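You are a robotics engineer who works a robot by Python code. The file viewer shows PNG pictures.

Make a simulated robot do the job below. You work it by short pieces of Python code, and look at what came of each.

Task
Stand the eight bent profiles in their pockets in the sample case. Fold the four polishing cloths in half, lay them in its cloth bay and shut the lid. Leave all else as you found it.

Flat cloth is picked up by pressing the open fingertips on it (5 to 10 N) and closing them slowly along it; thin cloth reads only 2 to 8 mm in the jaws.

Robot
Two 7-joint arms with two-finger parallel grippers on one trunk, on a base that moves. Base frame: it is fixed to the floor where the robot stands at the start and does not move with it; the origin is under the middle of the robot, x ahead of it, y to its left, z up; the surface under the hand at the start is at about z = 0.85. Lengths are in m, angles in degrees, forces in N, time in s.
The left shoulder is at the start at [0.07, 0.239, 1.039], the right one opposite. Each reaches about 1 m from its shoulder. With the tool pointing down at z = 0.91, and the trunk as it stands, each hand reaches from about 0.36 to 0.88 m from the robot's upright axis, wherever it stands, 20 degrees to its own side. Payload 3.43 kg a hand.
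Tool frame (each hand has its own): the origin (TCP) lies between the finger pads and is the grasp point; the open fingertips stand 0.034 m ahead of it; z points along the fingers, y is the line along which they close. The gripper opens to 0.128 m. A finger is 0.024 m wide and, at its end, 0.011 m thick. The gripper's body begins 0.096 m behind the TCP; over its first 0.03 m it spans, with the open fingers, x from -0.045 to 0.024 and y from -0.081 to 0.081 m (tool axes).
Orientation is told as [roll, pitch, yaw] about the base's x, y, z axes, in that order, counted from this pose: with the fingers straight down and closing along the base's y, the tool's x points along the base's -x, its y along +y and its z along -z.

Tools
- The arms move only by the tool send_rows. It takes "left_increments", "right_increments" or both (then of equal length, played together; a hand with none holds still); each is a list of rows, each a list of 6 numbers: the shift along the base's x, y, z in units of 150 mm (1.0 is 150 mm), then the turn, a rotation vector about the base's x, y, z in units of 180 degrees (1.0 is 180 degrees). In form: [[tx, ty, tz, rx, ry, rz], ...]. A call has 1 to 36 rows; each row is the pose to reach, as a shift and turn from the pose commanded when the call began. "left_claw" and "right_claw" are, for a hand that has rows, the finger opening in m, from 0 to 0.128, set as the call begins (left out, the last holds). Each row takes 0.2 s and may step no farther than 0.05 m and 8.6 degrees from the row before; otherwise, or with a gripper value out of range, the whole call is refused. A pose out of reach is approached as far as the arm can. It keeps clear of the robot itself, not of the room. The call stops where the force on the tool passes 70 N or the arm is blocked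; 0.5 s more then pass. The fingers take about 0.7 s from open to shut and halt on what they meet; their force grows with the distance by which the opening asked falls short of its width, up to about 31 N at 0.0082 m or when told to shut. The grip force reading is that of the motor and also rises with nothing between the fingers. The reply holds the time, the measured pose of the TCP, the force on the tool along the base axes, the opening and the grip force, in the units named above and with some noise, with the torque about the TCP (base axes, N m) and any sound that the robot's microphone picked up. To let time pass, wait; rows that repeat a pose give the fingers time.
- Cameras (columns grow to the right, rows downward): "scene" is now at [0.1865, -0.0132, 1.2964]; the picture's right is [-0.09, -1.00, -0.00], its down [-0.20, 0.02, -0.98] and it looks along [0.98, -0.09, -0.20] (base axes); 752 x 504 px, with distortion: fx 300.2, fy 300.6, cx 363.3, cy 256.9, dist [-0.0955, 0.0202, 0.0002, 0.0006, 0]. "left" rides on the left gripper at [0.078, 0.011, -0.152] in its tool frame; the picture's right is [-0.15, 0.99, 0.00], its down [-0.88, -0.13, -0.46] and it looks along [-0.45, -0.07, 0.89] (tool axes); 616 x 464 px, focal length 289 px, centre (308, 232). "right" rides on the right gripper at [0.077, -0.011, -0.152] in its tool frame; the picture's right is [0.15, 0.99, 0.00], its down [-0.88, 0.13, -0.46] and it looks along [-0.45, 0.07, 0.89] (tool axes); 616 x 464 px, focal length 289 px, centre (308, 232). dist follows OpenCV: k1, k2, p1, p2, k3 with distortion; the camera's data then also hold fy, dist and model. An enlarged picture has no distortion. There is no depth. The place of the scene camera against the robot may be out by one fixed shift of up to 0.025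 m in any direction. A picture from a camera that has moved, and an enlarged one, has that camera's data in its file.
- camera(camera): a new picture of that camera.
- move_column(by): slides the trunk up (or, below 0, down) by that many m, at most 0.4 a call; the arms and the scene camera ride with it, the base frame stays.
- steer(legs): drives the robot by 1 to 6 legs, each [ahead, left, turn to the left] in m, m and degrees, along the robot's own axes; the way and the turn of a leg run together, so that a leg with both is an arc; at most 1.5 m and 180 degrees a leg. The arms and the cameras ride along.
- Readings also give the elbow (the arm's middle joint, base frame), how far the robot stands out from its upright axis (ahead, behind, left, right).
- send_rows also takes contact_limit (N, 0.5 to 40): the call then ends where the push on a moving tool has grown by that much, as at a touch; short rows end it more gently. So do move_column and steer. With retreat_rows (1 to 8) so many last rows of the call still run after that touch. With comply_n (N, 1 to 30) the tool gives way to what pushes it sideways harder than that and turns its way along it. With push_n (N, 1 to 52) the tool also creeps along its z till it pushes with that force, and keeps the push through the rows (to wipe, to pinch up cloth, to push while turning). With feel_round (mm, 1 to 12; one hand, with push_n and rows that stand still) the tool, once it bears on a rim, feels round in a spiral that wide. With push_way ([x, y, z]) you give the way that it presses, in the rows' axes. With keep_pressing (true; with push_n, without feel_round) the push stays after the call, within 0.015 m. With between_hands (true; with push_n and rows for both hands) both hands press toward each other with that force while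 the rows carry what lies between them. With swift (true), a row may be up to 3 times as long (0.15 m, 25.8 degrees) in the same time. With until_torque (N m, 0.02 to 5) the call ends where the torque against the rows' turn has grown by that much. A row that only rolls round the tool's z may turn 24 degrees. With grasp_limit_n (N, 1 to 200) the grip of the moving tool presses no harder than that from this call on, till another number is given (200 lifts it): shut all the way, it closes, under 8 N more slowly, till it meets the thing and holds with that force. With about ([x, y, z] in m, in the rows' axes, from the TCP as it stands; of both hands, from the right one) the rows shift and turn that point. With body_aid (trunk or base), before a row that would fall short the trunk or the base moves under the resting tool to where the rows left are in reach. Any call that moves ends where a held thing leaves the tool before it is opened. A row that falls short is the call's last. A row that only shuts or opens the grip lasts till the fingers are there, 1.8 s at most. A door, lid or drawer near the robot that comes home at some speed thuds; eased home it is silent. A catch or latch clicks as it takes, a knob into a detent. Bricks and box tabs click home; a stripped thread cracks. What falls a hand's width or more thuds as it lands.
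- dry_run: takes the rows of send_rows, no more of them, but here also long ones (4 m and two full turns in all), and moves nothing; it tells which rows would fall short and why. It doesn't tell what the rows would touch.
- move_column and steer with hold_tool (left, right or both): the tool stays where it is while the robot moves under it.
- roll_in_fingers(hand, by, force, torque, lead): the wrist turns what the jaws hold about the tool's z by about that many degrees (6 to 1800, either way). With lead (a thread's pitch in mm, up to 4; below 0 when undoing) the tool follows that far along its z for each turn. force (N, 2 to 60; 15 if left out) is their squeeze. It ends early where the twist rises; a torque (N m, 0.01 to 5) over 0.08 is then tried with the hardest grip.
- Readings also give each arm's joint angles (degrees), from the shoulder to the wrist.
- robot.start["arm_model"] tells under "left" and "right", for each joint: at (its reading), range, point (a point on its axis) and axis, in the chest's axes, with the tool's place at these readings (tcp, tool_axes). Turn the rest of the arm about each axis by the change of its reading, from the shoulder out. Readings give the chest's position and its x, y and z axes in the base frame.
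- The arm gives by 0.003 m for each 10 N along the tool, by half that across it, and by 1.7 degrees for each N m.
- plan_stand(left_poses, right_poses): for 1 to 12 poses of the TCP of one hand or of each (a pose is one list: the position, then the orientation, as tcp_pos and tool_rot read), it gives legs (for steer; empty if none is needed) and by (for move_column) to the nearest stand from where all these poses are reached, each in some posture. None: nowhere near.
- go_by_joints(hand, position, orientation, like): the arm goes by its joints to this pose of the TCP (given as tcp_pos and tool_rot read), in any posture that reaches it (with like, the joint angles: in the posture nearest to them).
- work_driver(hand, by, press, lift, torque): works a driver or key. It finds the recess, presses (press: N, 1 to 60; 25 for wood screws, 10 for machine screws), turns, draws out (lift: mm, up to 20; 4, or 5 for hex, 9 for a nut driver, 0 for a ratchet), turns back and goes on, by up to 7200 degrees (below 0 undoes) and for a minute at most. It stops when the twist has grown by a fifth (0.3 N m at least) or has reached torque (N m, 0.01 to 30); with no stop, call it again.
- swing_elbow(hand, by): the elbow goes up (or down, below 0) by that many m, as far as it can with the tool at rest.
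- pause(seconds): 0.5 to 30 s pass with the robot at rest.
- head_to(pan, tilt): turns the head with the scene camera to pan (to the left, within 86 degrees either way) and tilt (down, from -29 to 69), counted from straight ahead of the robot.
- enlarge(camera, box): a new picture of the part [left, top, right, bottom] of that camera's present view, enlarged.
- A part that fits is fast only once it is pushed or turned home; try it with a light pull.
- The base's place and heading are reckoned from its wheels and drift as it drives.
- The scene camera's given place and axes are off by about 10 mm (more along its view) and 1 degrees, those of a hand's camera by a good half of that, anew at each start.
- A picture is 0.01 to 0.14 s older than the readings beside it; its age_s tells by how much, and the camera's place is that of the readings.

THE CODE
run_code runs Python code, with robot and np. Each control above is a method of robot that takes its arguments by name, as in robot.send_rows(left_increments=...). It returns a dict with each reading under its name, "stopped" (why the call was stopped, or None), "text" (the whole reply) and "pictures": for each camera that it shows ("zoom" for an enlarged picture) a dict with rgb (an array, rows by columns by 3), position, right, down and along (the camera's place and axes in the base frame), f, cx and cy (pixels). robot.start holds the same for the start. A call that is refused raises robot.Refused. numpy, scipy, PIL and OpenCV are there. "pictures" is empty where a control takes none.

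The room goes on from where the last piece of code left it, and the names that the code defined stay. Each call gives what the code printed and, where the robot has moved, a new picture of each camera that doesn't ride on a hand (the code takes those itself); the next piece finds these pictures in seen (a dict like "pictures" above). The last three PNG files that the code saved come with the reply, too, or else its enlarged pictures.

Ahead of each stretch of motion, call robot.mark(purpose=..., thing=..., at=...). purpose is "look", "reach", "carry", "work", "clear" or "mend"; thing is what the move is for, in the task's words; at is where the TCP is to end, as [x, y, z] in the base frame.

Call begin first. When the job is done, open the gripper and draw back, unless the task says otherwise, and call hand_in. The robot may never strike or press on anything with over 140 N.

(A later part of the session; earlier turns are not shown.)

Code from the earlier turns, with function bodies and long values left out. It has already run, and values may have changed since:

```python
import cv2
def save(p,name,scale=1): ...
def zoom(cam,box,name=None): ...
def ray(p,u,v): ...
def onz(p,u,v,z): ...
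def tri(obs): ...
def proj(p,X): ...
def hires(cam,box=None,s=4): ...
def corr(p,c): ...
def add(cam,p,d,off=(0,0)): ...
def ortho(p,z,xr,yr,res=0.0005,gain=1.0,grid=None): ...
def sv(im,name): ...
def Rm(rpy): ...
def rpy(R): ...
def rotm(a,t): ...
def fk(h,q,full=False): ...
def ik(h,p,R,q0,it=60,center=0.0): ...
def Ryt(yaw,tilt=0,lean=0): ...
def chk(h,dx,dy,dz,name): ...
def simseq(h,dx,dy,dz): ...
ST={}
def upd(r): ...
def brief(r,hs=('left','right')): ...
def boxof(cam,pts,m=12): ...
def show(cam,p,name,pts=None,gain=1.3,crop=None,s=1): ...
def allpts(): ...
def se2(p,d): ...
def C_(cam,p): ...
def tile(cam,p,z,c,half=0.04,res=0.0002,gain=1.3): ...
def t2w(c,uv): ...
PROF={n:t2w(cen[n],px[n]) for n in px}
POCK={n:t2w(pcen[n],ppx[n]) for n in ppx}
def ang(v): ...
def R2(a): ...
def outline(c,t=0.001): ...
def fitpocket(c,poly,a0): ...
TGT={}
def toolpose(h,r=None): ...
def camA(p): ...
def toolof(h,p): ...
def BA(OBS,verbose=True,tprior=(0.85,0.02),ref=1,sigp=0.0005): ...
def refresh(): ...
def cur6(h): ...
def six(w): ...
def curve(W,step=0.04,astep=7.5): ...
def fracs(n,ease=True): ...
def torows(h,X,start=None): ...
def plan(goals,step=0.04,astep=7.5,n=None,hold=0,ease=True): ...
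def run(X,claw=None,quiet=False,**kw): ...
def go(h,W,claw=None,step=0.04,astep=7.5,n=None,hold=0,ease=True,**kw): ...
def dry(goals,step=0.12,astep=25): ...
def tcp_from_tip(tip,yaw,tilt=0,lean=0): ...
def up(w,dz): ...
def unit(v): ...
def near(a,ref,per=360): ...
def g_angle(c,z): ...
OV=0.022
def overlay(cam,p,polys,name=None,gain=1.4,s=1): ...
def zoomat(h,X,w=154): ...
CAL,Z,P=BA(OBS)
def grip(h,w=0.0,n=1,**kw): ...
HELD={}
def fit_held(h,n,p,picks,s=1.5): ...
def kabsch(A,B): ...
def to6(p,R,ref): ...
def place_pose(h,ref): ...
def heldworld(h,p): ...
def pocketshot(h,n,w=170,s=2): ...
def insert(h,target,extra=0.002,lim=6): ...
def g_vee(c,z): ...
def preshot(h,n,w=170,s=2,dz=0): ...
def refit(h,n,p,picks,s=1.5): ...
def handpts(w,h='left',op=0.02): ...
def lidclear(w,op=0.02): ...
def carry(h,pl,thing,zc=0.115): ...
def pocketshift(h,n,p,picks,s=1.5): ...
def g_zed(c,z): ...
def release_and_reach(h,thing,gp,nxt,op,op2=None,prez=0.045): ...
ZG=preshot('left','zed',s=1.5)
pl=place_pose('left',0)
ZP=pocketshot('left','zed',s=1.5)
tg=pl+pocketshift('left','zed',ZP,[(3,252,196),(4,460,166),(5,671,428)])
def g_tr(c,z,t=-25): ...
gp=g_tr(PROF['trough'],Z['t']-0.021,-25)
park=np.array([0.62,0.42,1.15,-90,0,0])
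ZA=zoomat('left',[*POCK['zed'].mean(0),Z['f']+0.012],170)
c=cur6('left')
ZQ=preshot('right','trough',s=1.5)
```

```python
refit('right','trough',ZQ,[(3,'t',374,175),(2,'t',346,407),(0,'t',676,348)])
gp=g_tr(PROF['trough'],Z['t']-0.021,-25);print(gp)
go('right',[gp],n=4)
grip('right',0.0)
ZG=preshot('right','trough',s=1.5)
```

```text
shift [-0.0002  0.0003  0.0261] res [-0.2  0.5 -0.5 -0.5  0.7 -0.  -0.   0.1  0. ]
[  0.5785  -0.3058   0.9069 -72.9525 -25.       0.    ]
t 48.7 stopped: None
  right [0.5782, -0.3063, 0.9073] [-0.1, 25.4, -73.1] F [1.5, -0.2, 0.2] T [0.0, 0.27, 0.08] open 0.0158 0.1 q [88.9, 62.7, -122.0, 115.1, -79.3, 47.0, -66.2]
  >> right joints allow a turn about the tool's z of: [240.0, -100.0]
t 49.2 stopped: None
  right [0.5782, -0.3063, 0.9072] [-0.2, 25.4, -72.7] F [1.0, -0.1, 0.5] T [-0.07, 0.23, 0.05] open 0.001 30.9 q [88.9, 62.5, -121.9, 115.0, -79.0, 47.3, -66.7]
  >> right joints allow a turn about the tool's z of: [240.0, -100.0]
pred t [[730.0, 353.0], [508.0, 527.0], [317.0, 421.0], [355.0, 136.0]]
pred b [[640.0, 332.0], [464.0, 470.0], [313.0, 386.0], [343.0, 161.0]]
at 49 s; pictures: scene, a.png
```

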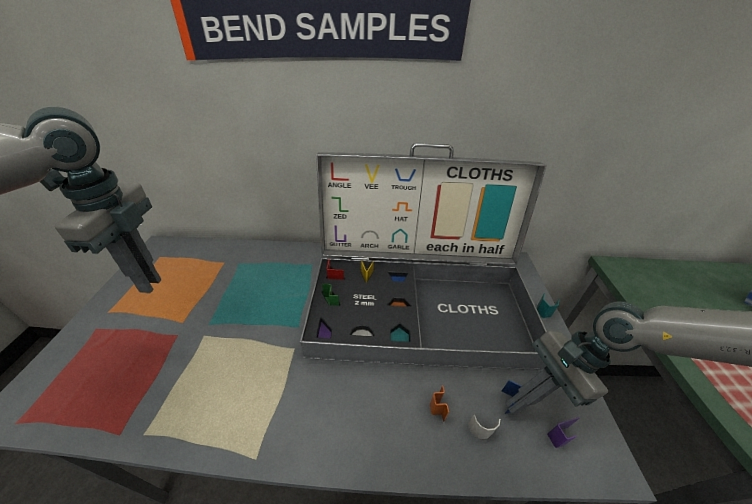

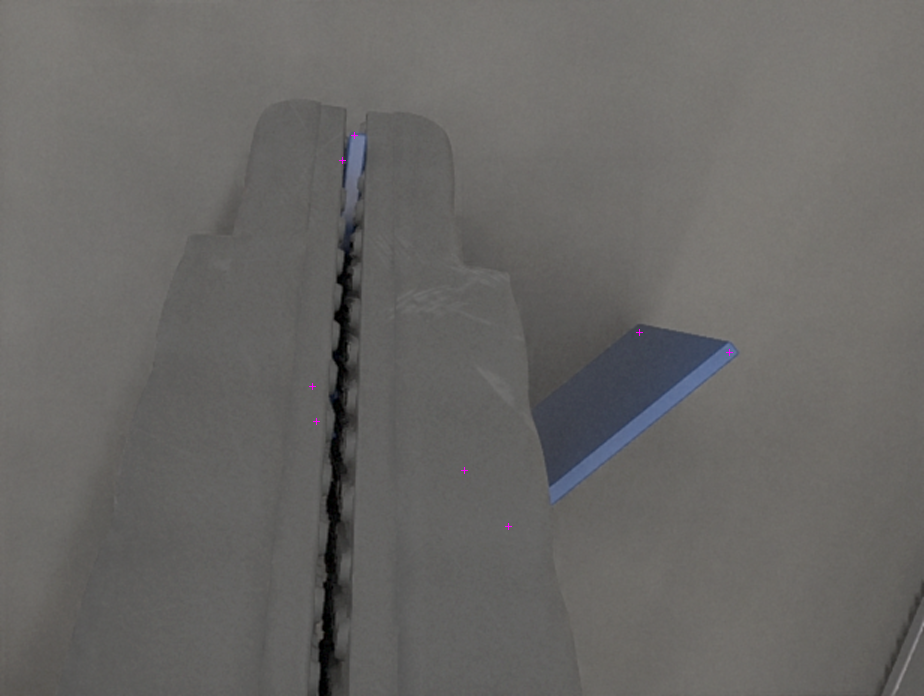

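```python
fit_held('right','trough',ZG,[(3,'t',358,135),(0,'t',735,347),(0,'b',643,328)])
pl=place_pose('right',-156);print(pl,lidclear(pl))
carry('right',pl,'trough profile')
ZP=pocketshot('right','trough',w=200,s=1.5)
```

```text
shift [0.0004 0.0005 0.5951] res [-0.1 -0.2 -0.2  0.2  0.4  0.1  0.1  0.2  0.6]
[[ -3.1841  48.0735   9.9546]
 [-25.1719  24.3853  -0.3643]
 [-16.5375  -0.0815   3.8492]
 [ 14.2706  -0.1771  18.4665]]
[   0.9125   -0.0294    0.9478 -156.4745  -25.3816   -0.2738] 0.011
t 53.9 stopped: None
  right [0.9125, -0.0292, 0.9755] [-0.2, 25.1, -156.6] F [-0.4, -0.2, -0.1] T [0.04, 0.0, 0.03] open 0.001 31.2 q [93.9, 11.1, -118.8, 72.7, -96.8, 44.9, 45.9]
  >> right joints allow a turn about the tool's z of: [130.0, -210.0]
bottom - target mm [[1.3, -0.3], [1.3, -0.2], [1.4, -0.2], [1.4, -0.3]] z over foam [11.  11.1 11.1 10.9]
pred pocket [[362.0, 173.0], [656.0, 336.0], [481.0, 477.0], [334.0, 397.0]]
pred top [[717.0, 352.0], [530.0, 502.0], [367.0, 414.0], [396.0, 171.0]] bot [[640.0, 336.0], [492.0, 455.0], [362.0, 385.0], [386.0, 193.0]]
at 54 s; pictures: scene, a.png
```

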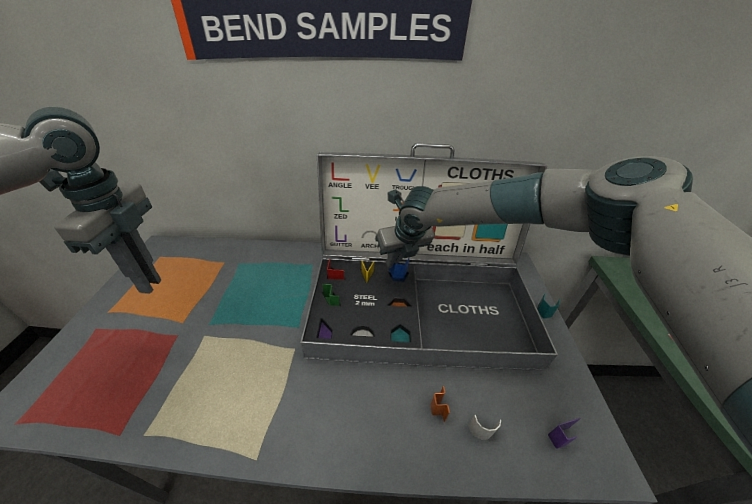

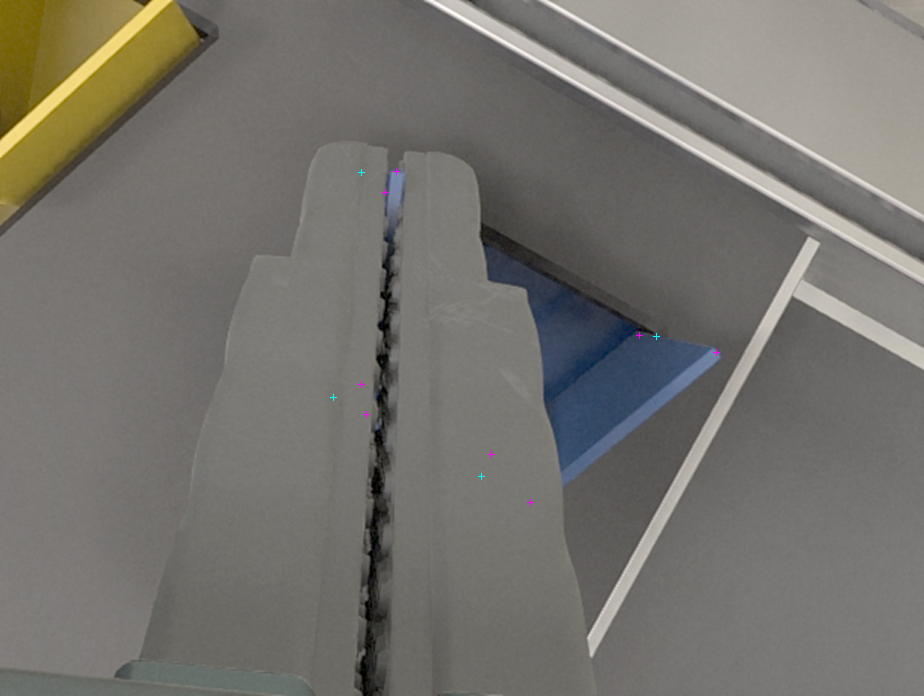

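```python
def orthoshot(h,c,half=0.07,res=0.00016,s=5,name='a.png',pic=None):
    corners=[[c[0]+a*half,c[1]+b*half,Z['f']] for a in(-1,1) for b in(-1,1)]
    p=pic or hires(h,boxof(h,corners,0),s)
    xr=(c[0]-half,c[0]+half);yr=(c[1]-half,c[1]+half)
    im=ortho(C_(h,p),Z['f'],xr,yr,res,1.7)
    f=lambda w:(int(round((yr[1]-w[1])/res)),int(round((xr[1]-w[0])/res)))
    for n in POCK:
        for w in POCK[n]: cv2.drawMarker(im,f(w),(0,255,255),cv2.MARKER_CROSS,9,1)
        for a,b in zip(POCK[n],np.roll(POCK[n],-1,0)):
            for t in np.linspace(0,1,8)[1:-1]: cv2.circle(im,f(a+(b-a)*t),1,(0,255,255),-1)
    if h in HELD:
        t,b=heldworld(h,p)
        for a,b2 in zip(b[:-1],b[1:]): cv2.line(im,f(a),f(b2),(255,0,255),1)
    sv(im,name);return p
ZO=orthoshot('right',(0.915,-0.03),0.08)
```

```text
at 54 s; pictures: a.png
```

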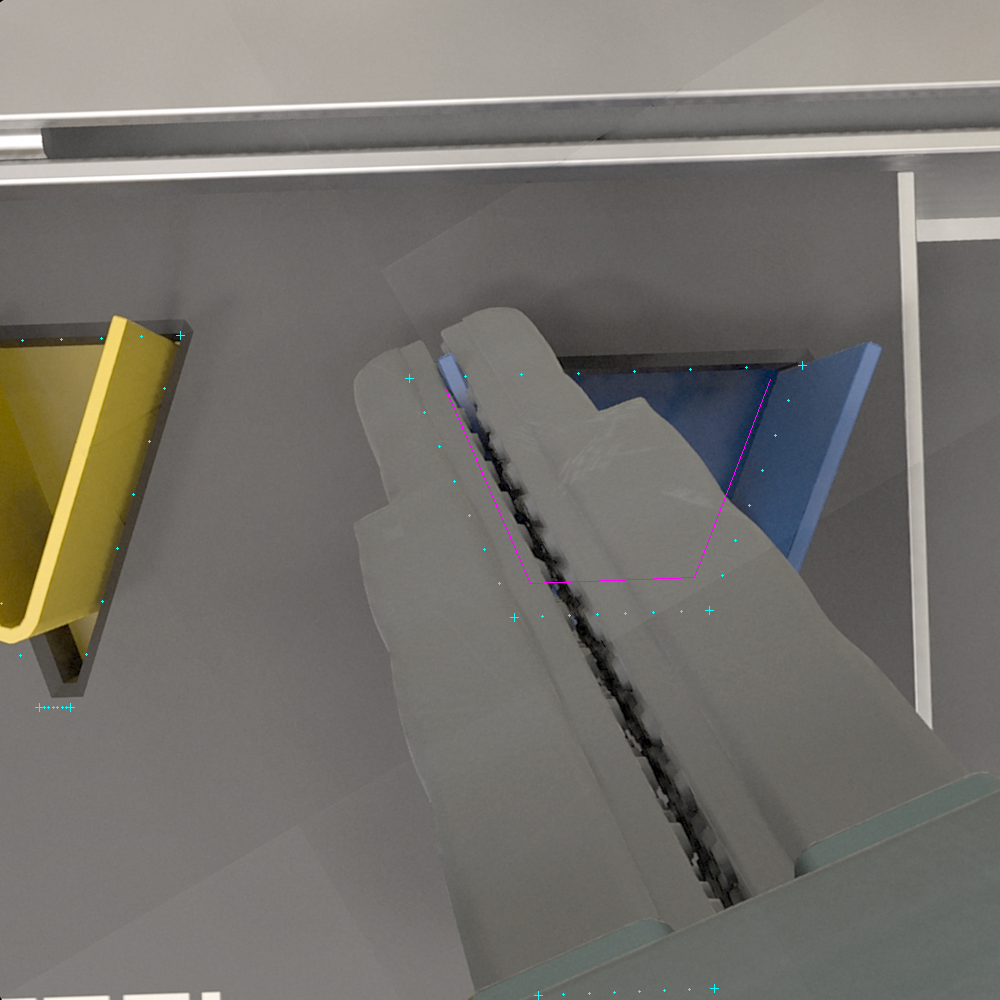

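```python
c=cur6('right');t,b=heldworld('right',ZO);off=(b[:,:2]-TGT['trough']).mean(0);print(off)
tg=pl.copy();tg[:2]=c[:2]-off+[0.0022,-0.0017];print(tg)
insert('right',tg,extra=0.0012);
```

```text
[ 0.0014 -0.0003]
[   0.9133   -0.0306    0.9478 -156.4745  -25.3816   -0.2738]
t 55.8 stopped: None
  right [0.9129, -0.0314, 0.9475] [0.0, 25.4, -156.6] F [-0.3, -0.2, 1.8] T [-0.01, 0.1, -0.01] open 0.001 31.4 q [91.4, 10.7, -119.6, 71.4, -99.2, 43.1, 46.9]
  >> right joints allow a turn about the tool's z of: [130.0, -210.0]
z - planned floor mm -0.3
at 56 s; pictures: scene
```

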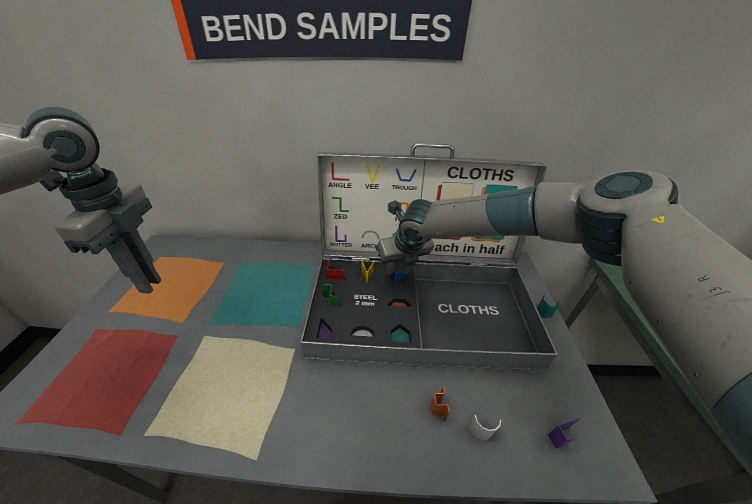

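```python
def g_hat(c,z):
    m=(c[1]+c[4])/2;d=unit((c[2]+c[3])/2-m);return tcp_from_tip([*(m+d*0.017),z],ang(-d),0)
gp=g_hat(PROF['hat'],Z['t']-OV);print(gp)
release_and_reach('right','trough profile',gp,'hat profile',0.037)
ZQ=preshot('right','hat',s=1.5)
```

```text
[  0.5729  -0.1312   0.909  -82.4667   0.       0.    ]
t 56.6 stopped: None
  right [0.9127, -0.0306, 0.9468] [0.1, 25.4, -156.5] F [-0.4, -0.3, 0.7] T [0.06, 0.0, 0.01] open 0.037 0.1 q [91.4, 10.5, -119.6, 71.2, -99.1, 43.2, 46.8]
  >> right joints allow a turn about the tool's z of: [130.0, -210.0]
t 60.1 stopped: None
  right [0.5728, -0.1314, 0.954] [-0.3, 0.1, -82.4] F [0.0, -0.2, 0.3] T [0.05, 0.0, 0.01] open 0.037 0.2 q [100.6, 25.2, -126.4, 126.3, -101.6, 58.7, 3.6]
  >> right joints allow a turn about the tool's z of: [170.0, -180.0]
pred t [[639.0, 461.0], [535.0, 446.0], [557.0, 311.0], [391.0, 288.0], [375.0, 421.0], [268.0, 408.0]]
pred b [[620.0, 342.0], [533.0, 328.0], [551.0, 211.0], [412.0, 191.0], [398.0, 307.0], [309.0, 295.0]]
at 60 s; pictures: scene, b.png, a.png
```

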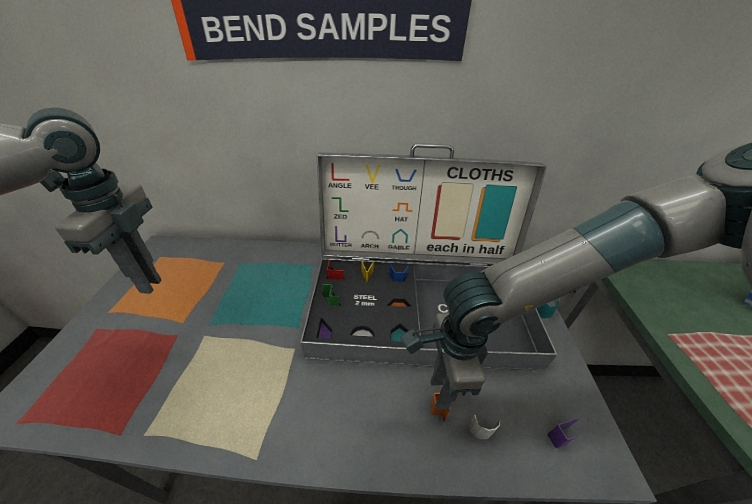

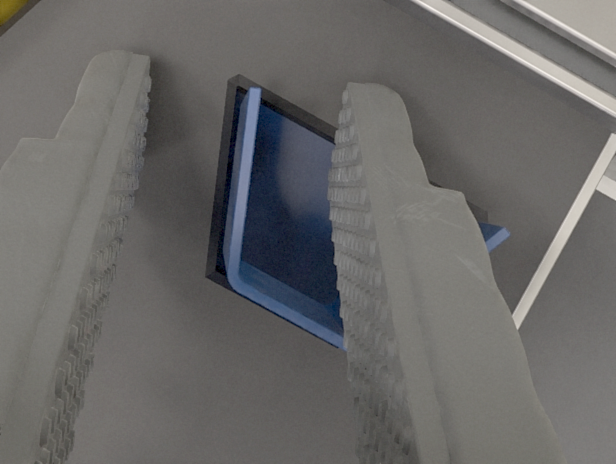

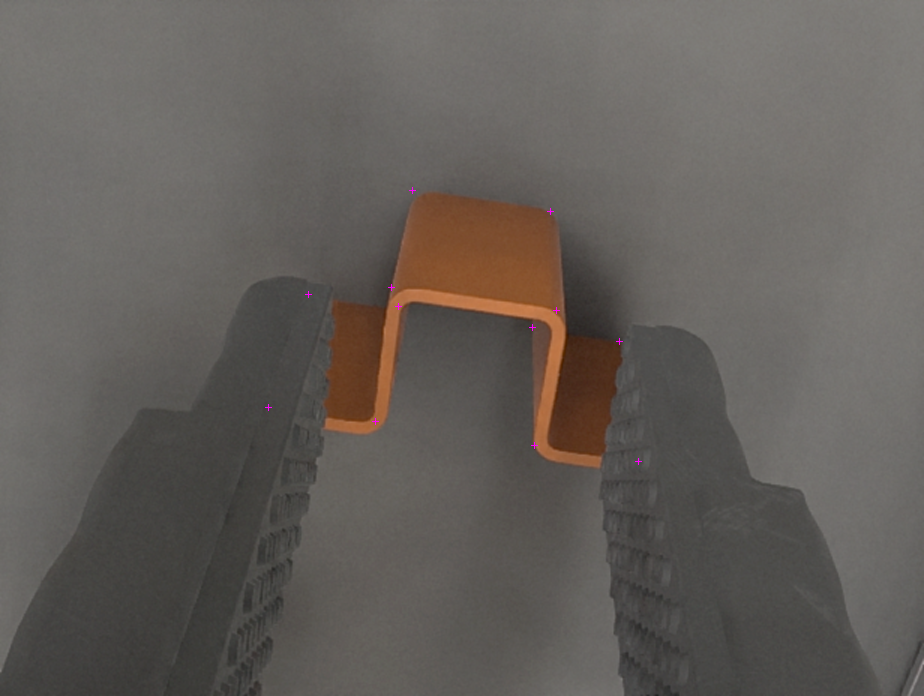

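```python
refit('right','hat',ZQ,[(1,'t',540,454),(2,'t',560,316),(3,'t',395,293),(4,'t',379,430)])
gp=g_hat(PROF['hat'],Z['t']-OV);print(gp)
go('right',[gp],n=4)
grip('right',0.0)
ZG=preshot('right','hat',s=1.5)
```

```text
shift [ 0.0008 -0.0009  0.2522] res [-0.4 -1.   0.1  0.7 -0.   0.9  0.3 -0.7  0.2 -0.2  0.2]
[  0.5737  -0.1321   0.909  -82.2145   0.       0.    ]
t 62.3 stopped: None
  right [0.5745, -0.132, 0.9084] [0.0, -0.1, -82.4] F [-0.5, -0.7, 0.2] T [0.13, -0.09, 0.01] open 0.037 0.2 q [93.4, 25.6, -125.5, 123.4, -107.7, 60.3, 3.9]
  >> right joints allow a turn about the tool's z of: [180.0, -180.0]
t 62.8 stopped: None
  right [0.5747, -0.132, 0.9085] [-0.1, -0.1, -82.4] F [-0.3, -0.1, 0.2] T [0.04, -0.02, 0.01] open 0.0253 30.8 q [93.5, 25.6, -125.4, 123.3, -107.6, 60.3, 3.8]
  >> right joints allow a turn about the tool's z of: [180.0, -180.0]
pred t [[676.0, 485.0], [551.0, 468.0], [577.0, 312.0], [374.0, 286.0], [358.0, 441.0], [228.0, 426.0]]
pred b [[651.0, 316.0], [548.0, 301.0], [569.0, 168.0], [406.0, 146.0], [391.0, 278.0], [286.0, 265.0]]
at 63 s; pictures: scene, a.png
```

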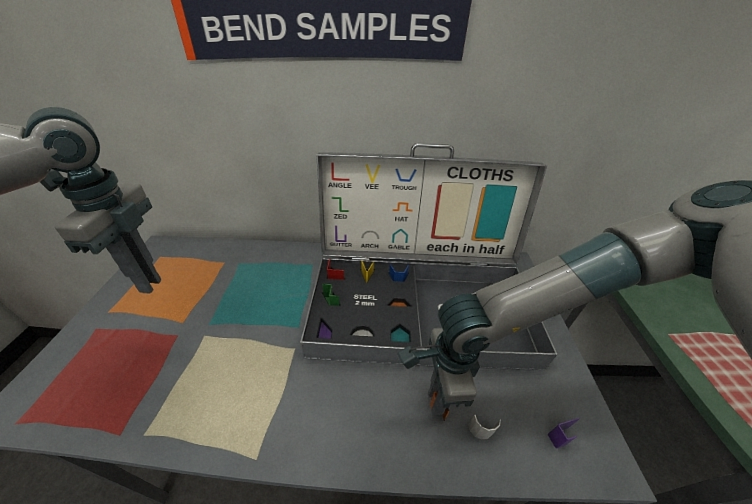

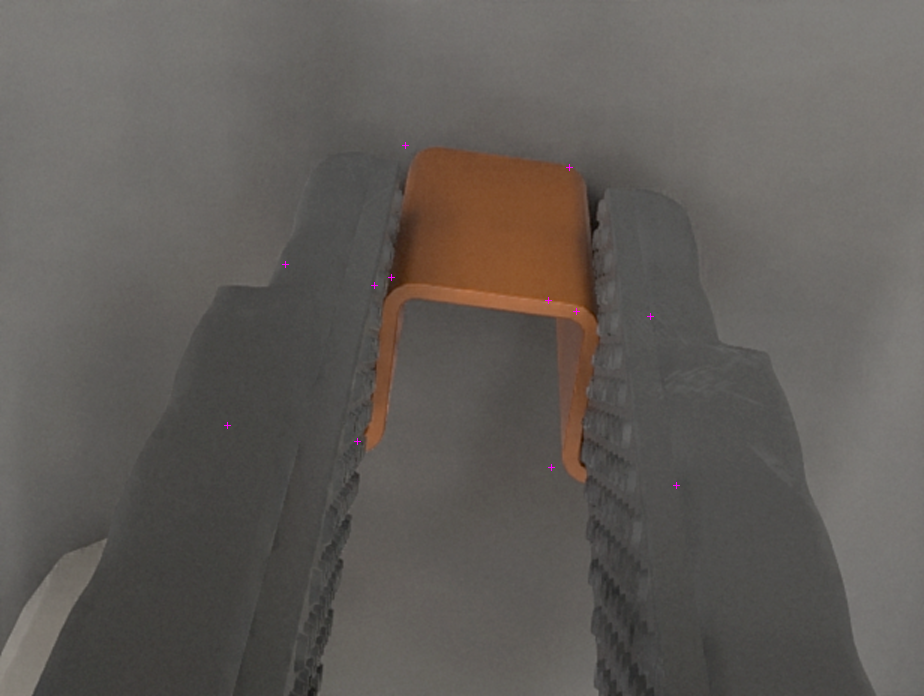

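```python
fit_held('right','hat',ZG,[(1,'t',569,473),(2,'t',593,315),(3,'t',393,288),(4,'t',374,446)])
RS=np.array([0.0012,-0.0014,0,0,0,0])
pl=place_pose('right',-178)+RS;print(pl,lidclear(pl))
carry('right',pl,'hat profile')
ZO=orthoshot('right',POCK['hat'].mean(0),0.055)
t,b=heldworld('right',ZO);off=(b[:,:2]-TGT['hat']).mean(0);print(off,b[:,2]-Z['f'])
```

```text
shift [0.0021 0.0001 0.0045] res [-0.6 -0.7  0.5  0.4 -0.4  0.7  0.4 -0.5  0.7  0.   0. ]
[[-17.7562  27.82    11.3946]
 [-17.4408  12.0292  11.4469]
 [  4.0248  11.9112  11.4189]
 [  4.0183 -11.9395  11.4986]
 [-17.0265 -11.9645  11.5265]
 [-17.1049 -27.8069  11.5796]]
[   0.8293   -0.0519    0.9486 -177.4676    0.0758   -0.1914] 0.038
t 66.8 stopped: None
  right [0.8291, -0.0517, 0.9765] [0.1, 0.1, -177.2] F [0.3, -0.1, -0.5] T [0.02, 0.04, -0.01] open 0.0253 31.3 q [95.4, 8.8, -118.0, 70.1, -75.0, 66.6, 54.1]
  >> right joints allow a turn about the tool's z of: [130.0, -220.0]
[ 0.0029 -0.0025] [0.011  0.0109 0.0109 0.0108 0.0108 0.0107]
at 67 s; pictures: scene, a.png
```

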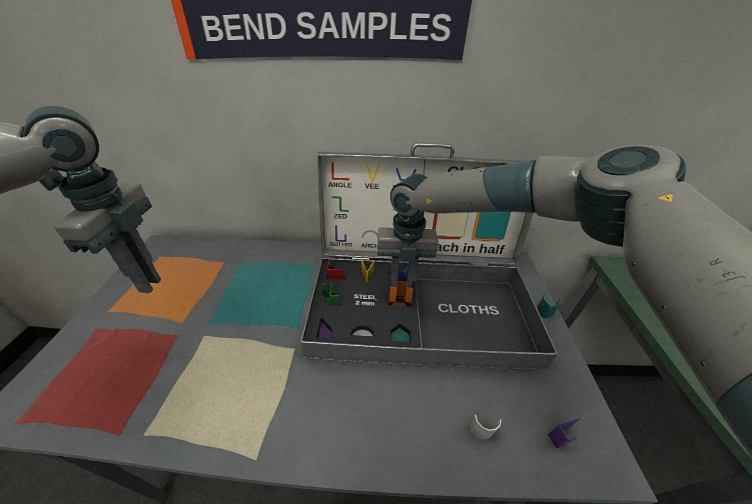

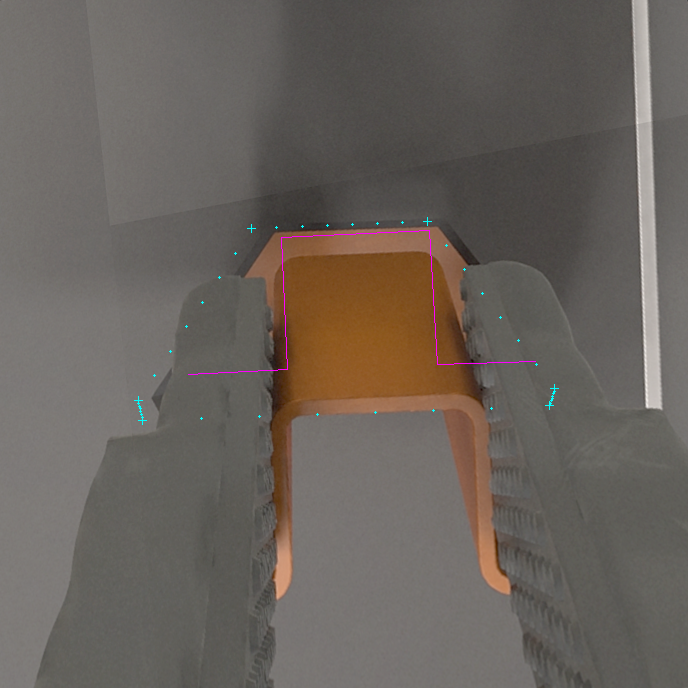

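```python
c=cur6('right');tg=pl.copy();tg[:2]=c[:2]-off+[0.0010,-0.0026];print(tg)
insert('right',tg,extra=0.0012);
print(toolof('right',robot.camera(camera='right')['pictures']['right'])[0])
```

```text
[   0.8272   -0.0518    0.9486 -177.4676    0.0758   -0.1914]
t 68.6 stopped: None
  right [0.8273, -0.0515, 0.9488] [-0.3, -0.1, -177.7] F [-0.4, 0.1, 1.0] T [0.01, -0.04, 0.0] open 0.0253 30.8 q [93.0, 8.6, -118.5, 69.1, -76.1, 64.7, 54.4]
  >> right joints allow a turn about the tool's z of: [130.0, -220.0]
z - planned floor mm 0.2
[ 0.8288 -0.0523  0.9487]
at 69 s; pictures: scene
```

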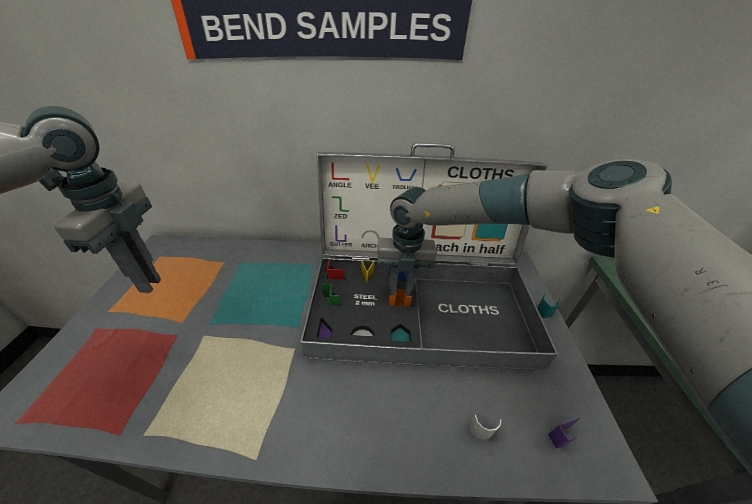

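```python
def g_arch(c,z):
    m=(c[0]+c[6])/2;t=unit(c[6]-c[0]);d=np.array([-t[1],t[0]]);d*=np.sign(d@(c[3]-m));return tcp_from_tip([*(m+d*0.003),z],near(ang(d),-186),0)
gp=g_arch(PROF['arch'],Z['t']-0.024);print(gp)
release_and_reach('right','hat profile',gp,'arch profile',0.064)
ZQ=preshot('right','arch',s=1.5)
```

```text
[   0.5405   -0.2274    0.907  -186.4388    0.        0.    ]
t 69.4 stopped: None
  right [0.8266, -0.0517, 0.9473] [-0.2, -0.1, -177.7] F [0.4, -0.5, 0.0] T [0.12, 0.09, 0.02] open 0.0643 0.2 q [92.9, 8.6, -118.6, 69.2, -76.2, 64.6, 54.5]
  >> right joints allow a turn about the tool's z of: [130.0, -220.0]
t 72.4 stopped: None
  right [0.5408, -0.2281, 0.9525] [-0.3, -0.1, 173.8] F [0.2, 0.0, 0.2] T [0.0, 0.05, 0.01] open 0.0643 0.1 q [98.1, 42.7, -126.2, 135.1, -108.7, 64.1, 101.1]
  >> right joints allow a turn about the tool's z of: [70.0, -280.0]
pred t [[299.0, 283.0], [312.0, 366.0], [369.0, 432.0], [451.0, 459.0], [538.0, 451.0], [610.0, 404.0], [644.0, 331.0]]
pred b [[337.0, 183.0], [347.0, 255.0], [394.0, 312.0], [463.0, 336.0], [536.0, 329.0], [597.0, 288.0], [625.0, 224.0]]
at 72 s; pictures: scene, b.png, a.png
```

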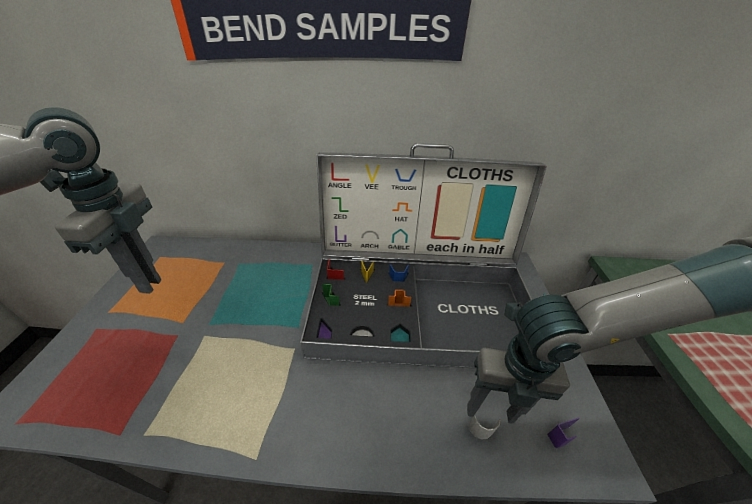

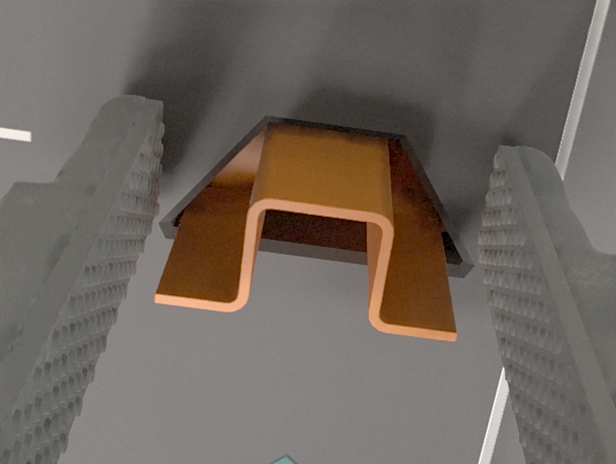

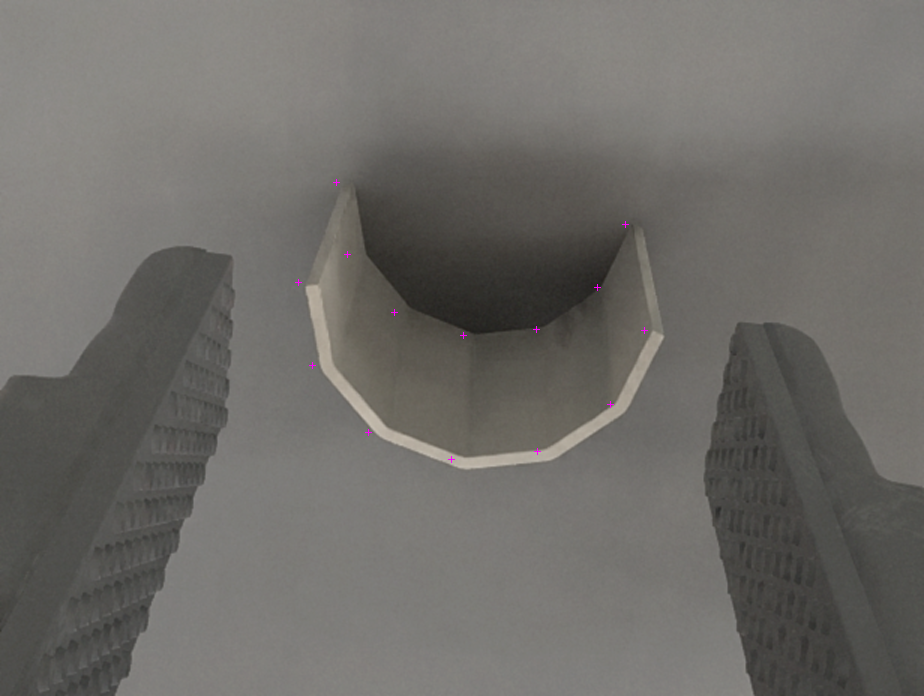

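```python
refit('right','arch',ZQ,[(0,'t',313,286),(1,'t',326,366),(2,'t',382,432),(3,'t',464,464),(4,'t',550,455),(5,'t',622,408),(6,'t',658,334)])
def rdoff(h,p): d=np.array(ST[h+'_tcp_pos'])-toolof(h,p)[0];print('reading - camera',d);return np.r_[d[:2],0,0,0,0]
gp=g_arch(PROF['arch'],Z['t']-0.024)+rdoff('right',ZQ);print(gp)
go('right',[gp],n=4)
grip('right',0.0)
ZG=preshot('right','arch',s=1.5)
```

```text
shift [-0.0004 -0.0019 -0.3587] res [ 0.1 -0.7 -0.2  0.8 -0.3  1.  -0.2 -1.1  0.1 -0.2  0.4 -0.1 -0.   0.4 -0.1 -0.4 -0.2]
reading - camera [-0.0016  0.0011  0.0001]
[   0.5385   -0.2283    0.907  -186.7975    0.        0.    ]
t 73.8 stopped: None
  right [0.539, -0.2281, 0.9068] [0.4, -0.2, 173.3] F [0.2, 0.4, 0.3] T [-0.07, 0.04, 0.0] open 0.0643 0.0 q [90.3, 42.3, -124.4, 132.2, -114.3, 65.6, 101.9]
  >> right joints allow a turn about the tool's z of: [80.0, -280.0]
t 74.7 stopped: None
  right [0.5384, -0.2276, 0.9072] [0.2, -0.1, 173.3] F [0.1, 0.0, 0.1] T [-0.01, 0.02, 0.0] open 0.0508 31.3 q [90.2, 42.5, -124.3, 132.4, -114.6, 65.6, 102.0]
  >> right joints allow a turn about the tool's z of: [80.0, -280.0]
pred t [[263.0, 282.0], [280.0, 380.0], [350.0, 456.0], [450.0, 487.0], [555.0, 478.0], [643.0, 422.0], [686.0, 336.0]]
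pred b [[310.0, 140.0], [323.0, 223.0], [379.0, 288.0], [460.0, 315.0], [546.0, 307.0], [618.0, 259.0], [651.0, 186.0]]
at 75 s; pictures: scene, a.png
```

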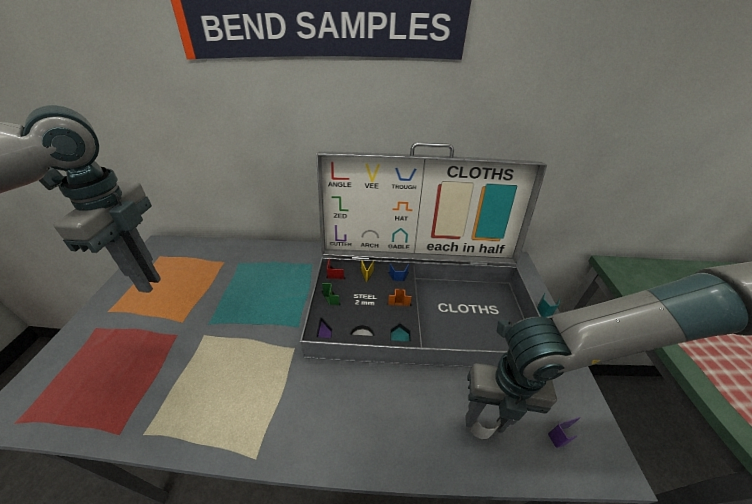

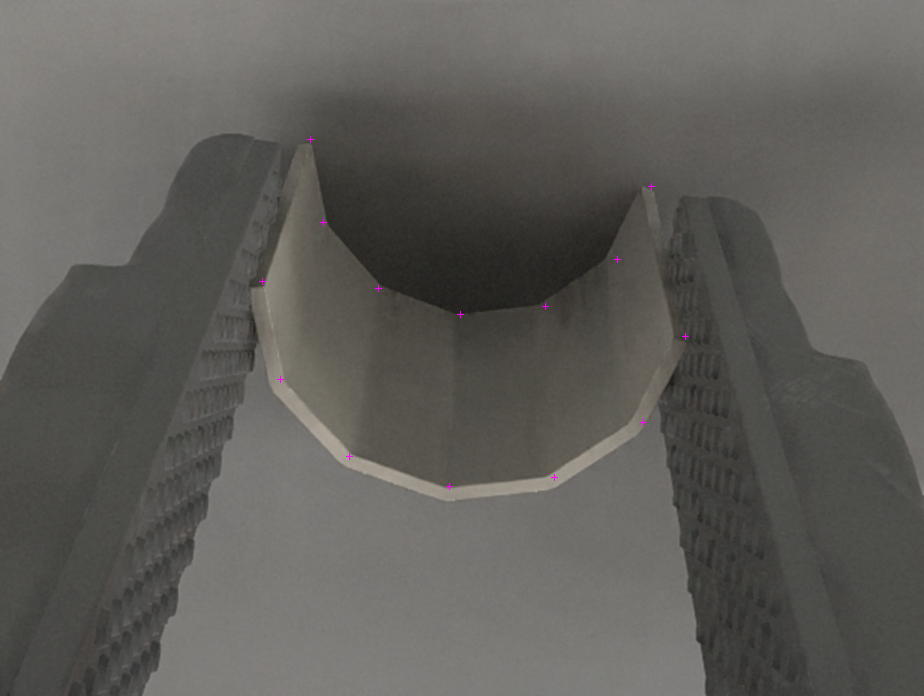

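```python
fit_held('right','arch',ZG,[(0,'t',258,287),(1,'t',276,384),(2,'t',346,461),(3,'t',448,494),(4,'t',552,484),(5,'t',638,427)])
pl=place_pose('right',0);print(pl,lidclear(pl))
carry('right',pl,'arch profile')
ZO=orthoshot('right',POCK['arch'].mean(0),0.055)
t,b=heldworld('right',ZO);off=(b[:,:2]-TGT['arch']).mean(0);print(off,b[:,2]-Z['f'])
ZP=zoomat('right',[*POCK['arch'].mean(0),Z['f']+0.012],170);t,b=heldworld('right',ZP);overlay('right',ZP,[(t,None,0),(b,None,0),(POCK['arch'],Z['f'],1)],'b.png',gain=1.5,s=1.5);
```

```text
shift [-0.0007  0.0005 -0.0021] res [ 0.4  0.3  0.2  0.5  0.   0.3 -0.8 -0.9 -0.4 -0.6  0.5  0.3 -0.2  0.2 -0. ]
[[  2.5044 -24.5815   9.9341]
 [ -9.9665 -21.6579   9.9656]
 [-19.3757 -12.4685  10.0025]
 [-22.0254   0.1964  10.0317]
 [-18.8857  12.8445  10.0487]
 [ -9.7     22.2534  10.047 ]
 [  2.3902  25.1625  10.0271]]
[0.7116 0.0353 0.9472 2.1383 0.12   0.1069] 0.198
t 81.0 stopped: None
  right [0.712, 0.0353, 0.9747] [0.2, -0.1, 2.0] F [-0.4, -0.4, 0.1] T [0.09, -0.06, 0.02] open 0.0508 31.7 q [92.5, 6.4, -109.8, 89.0, -87.2, 70.1, -100.3]
  >> right joints allow a turn about the tool's z of: [290.0, -70.0]
[ 0.0003 -0.    ] [0.0105 0.0105 0.0105 0.0105 0.0106 0.0106 0.0106]
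at 81 s; pictures: scene, a.png, b.png
```

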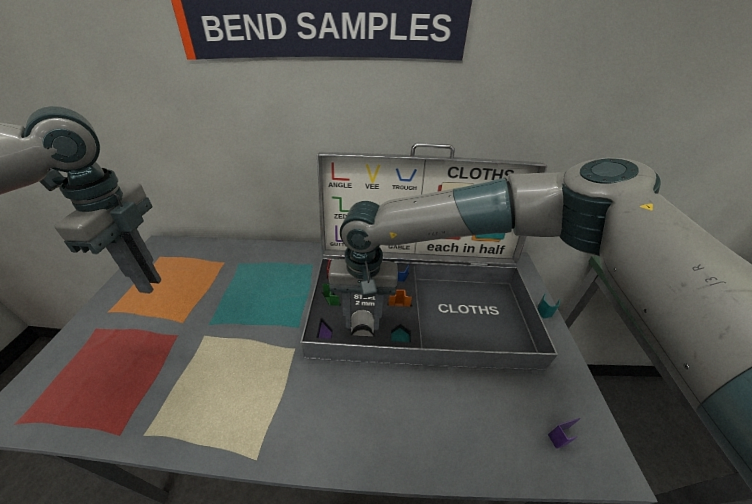

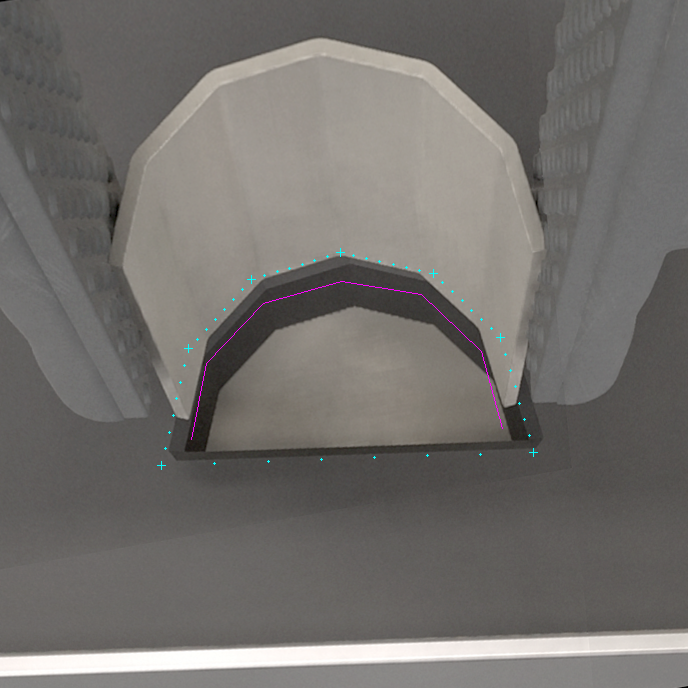

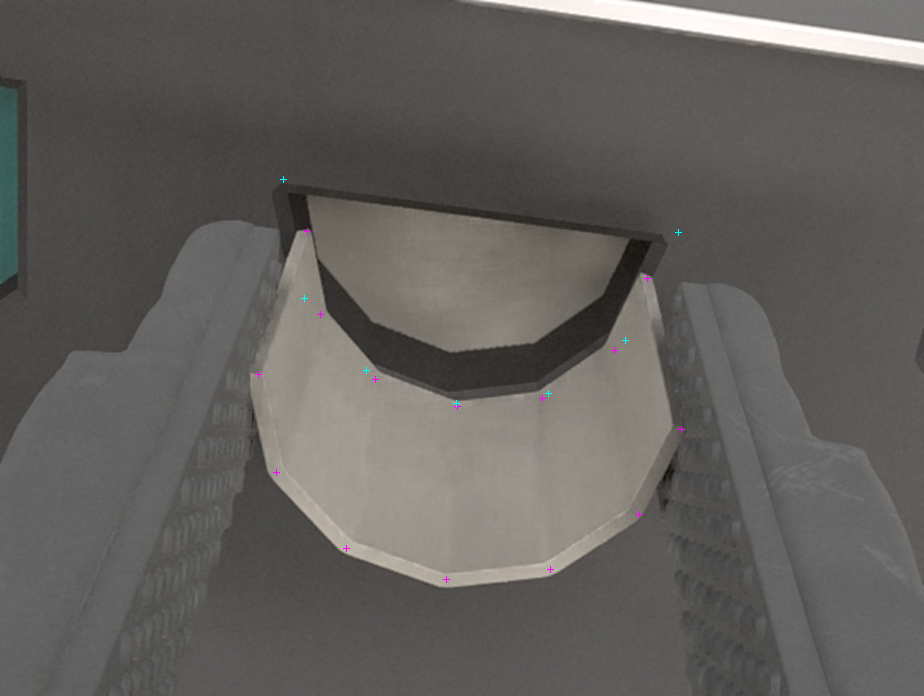

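```python
c=cur6('right');tg=pl.copy();tg[:2]=c[:2]-off+[0.0008,-0.0015];print(tg)
insert('right',tg,extra=0.0012);
```

```text
[0.7125 0.0338 0.9472 2.1383 0.12   0.1069]
t 83.1 stopped: None
  right [0.7126, 0.0336, 0.9468] [0.2, -0.1, 2.0] F [-0.1, -0.6, 1.4] T [-0.05, -0.06, 0.01] open 0.0508 31.6 q [90.2, 6.1, -111.1, 87.7, -89.3, 68.6, -100.5]
  >> right joints allow a turn about the tool's z of: [270.0, -70.0]
z - planned floor mm -0.4
at 83 s; pictures: scene
```

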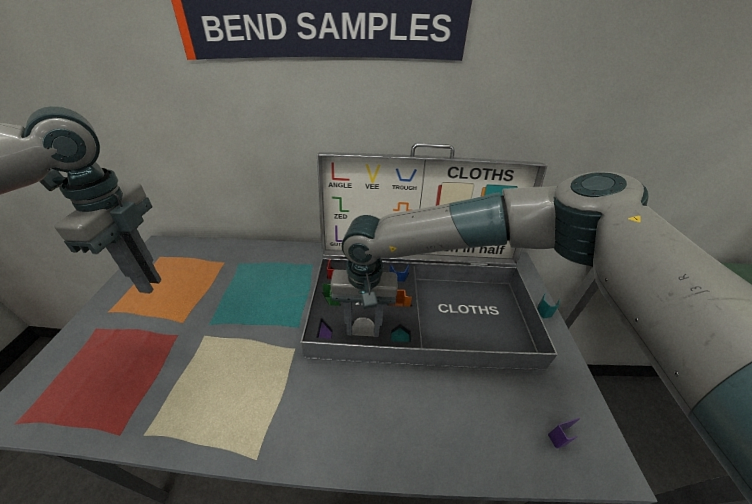

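```python
def g_gut(c,z):
    d=unit(c[0]-c[1]);return tcp_from_tip([*((c[1]+c[2])/2+d*0.013),z],ang(d),0)
gp=g_gut(PROF['gutter'],Z['t']-OV);print(gp)
release_and_reach('right','arch profile',gp,'gutter profile',0.060)
ZQ=preshot('right','gutter',s=1.5)
```

```text
[  0.527   -0.3835   0.909  -72.8674   0.       0.    ]
t 83.6 stopped: None
  right [0.7128, 0.0337, 0.9456] [0.1, -0.1, 2.0] F [-0.4, 0.1, 0.5] T [-0.03, -0.04, 0.0] open 0.0607 0.2 q [90.1, 6.0, -111.1, 87.6, -89.3, 68.6, -100.5]
  >> right joints allow a turn about the tool's z of: [270.0, -70.0]
t 88.1 stopped: None
  right [0.5265, -0.3835, 0.9546] [-0.3, 0.2, -72.7] F [0.1, -0.2, -0.2] T [0.03, 0.03, 0.01] open 0.0607 0.1 q [96.5, 70.8, -122.5, 133.9, -107.2, 69.7, -41.8]
  >> right joints allow a turn about the tool's z of: [210.0, -130.0]
pred t [[522.0, 598.0], [575.0, 285.0], [382.0, 253.0], [363.0, 398.0]]
pred b [[520.0, 465.0], [565.0, 193.0], [404.0, 166.0], [387.0, 291.0]]
at 88 s; pictures: scene, b.png, a.png
```

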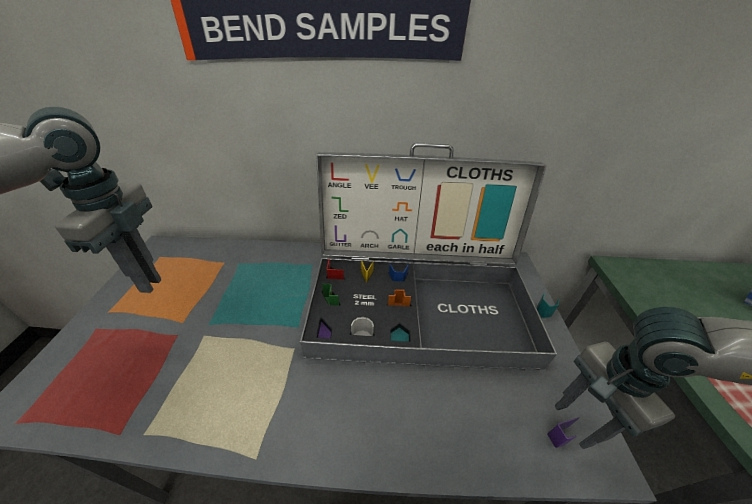

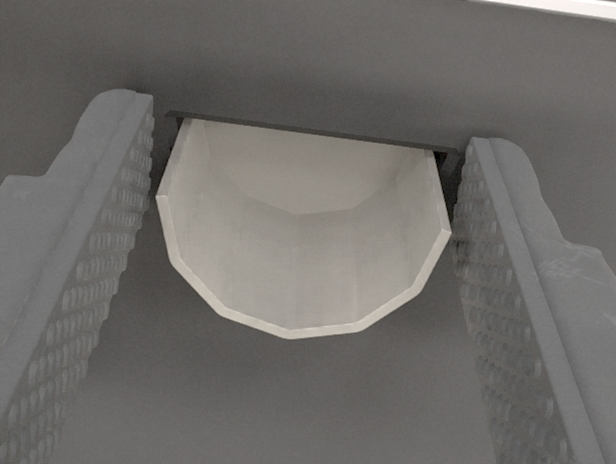

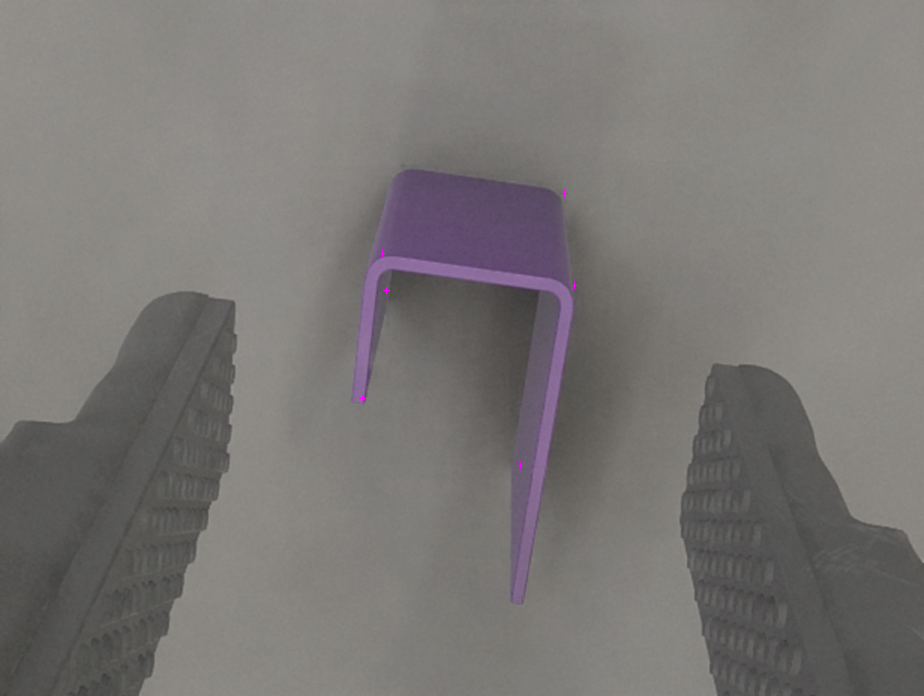

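```python
refit('right','gutter',ZQ,[(0,'t',517,603),(1,'t',569,287),(2,'t',374,261),(3,'t',358,402)])
gp=g_gut(PROF['gutter'],Z['t']-OV)+rdoff('right',ZQ);print(gp)
go('right',[gp],n=4,claw=0.044)
grip('right',0.0)
ZG=preshot('right','gutter',s=1.5)
```

```text
shift [-0.0005 -0.001   0.4486] res [ 0.4 -0.7 -0.5  1.   0.5 -1.  -0.4  0.6 -0.1 -0.2  0.3]
reading - camera [-0.0011 -0.0004  0.0002]
[  0.5254  -0.3849   0.909  -72.4188   0.       0.    ]
t 89.4 stopped: None
  right [0.5254, -0.3851, 0.9094] [0.1, 0.0, -72.7] F [-0.2, -0.2, 0.3] T [0.04, -0.05, -0.01] open 0.0437 0.0 q [90.2, 69.2, -123.6, 131.1, -113.6, 65.3, -40.2]
  >> right joints allow a turn about the tool's z of: [210.0, -130.0]
t 90.0 stopped: None
  right [0.5254, -0.3851, 0.9093] [0.0, 0.1, -72.7] F [-0.4, -0.3, 0.2] T [0.06, -0.06, -0.01] open 0.0293 31.7 q [90.2, 69.1, -123.6, 131.0, -113.5, 65.3, -40.2]
  >> right joints allow a turn about the tool's z of: [210.0, -130.0]
pred t [[538.0, 641.0], [602.0, 280.0], [365.0, 245.0], [344.0, 414.0]]
pred b [[533.0, 457.0], [584.0, 148.0], [394.0, 118.0], [376.0, 261.0]]
at 90 s; pictures: scene, a.png
```

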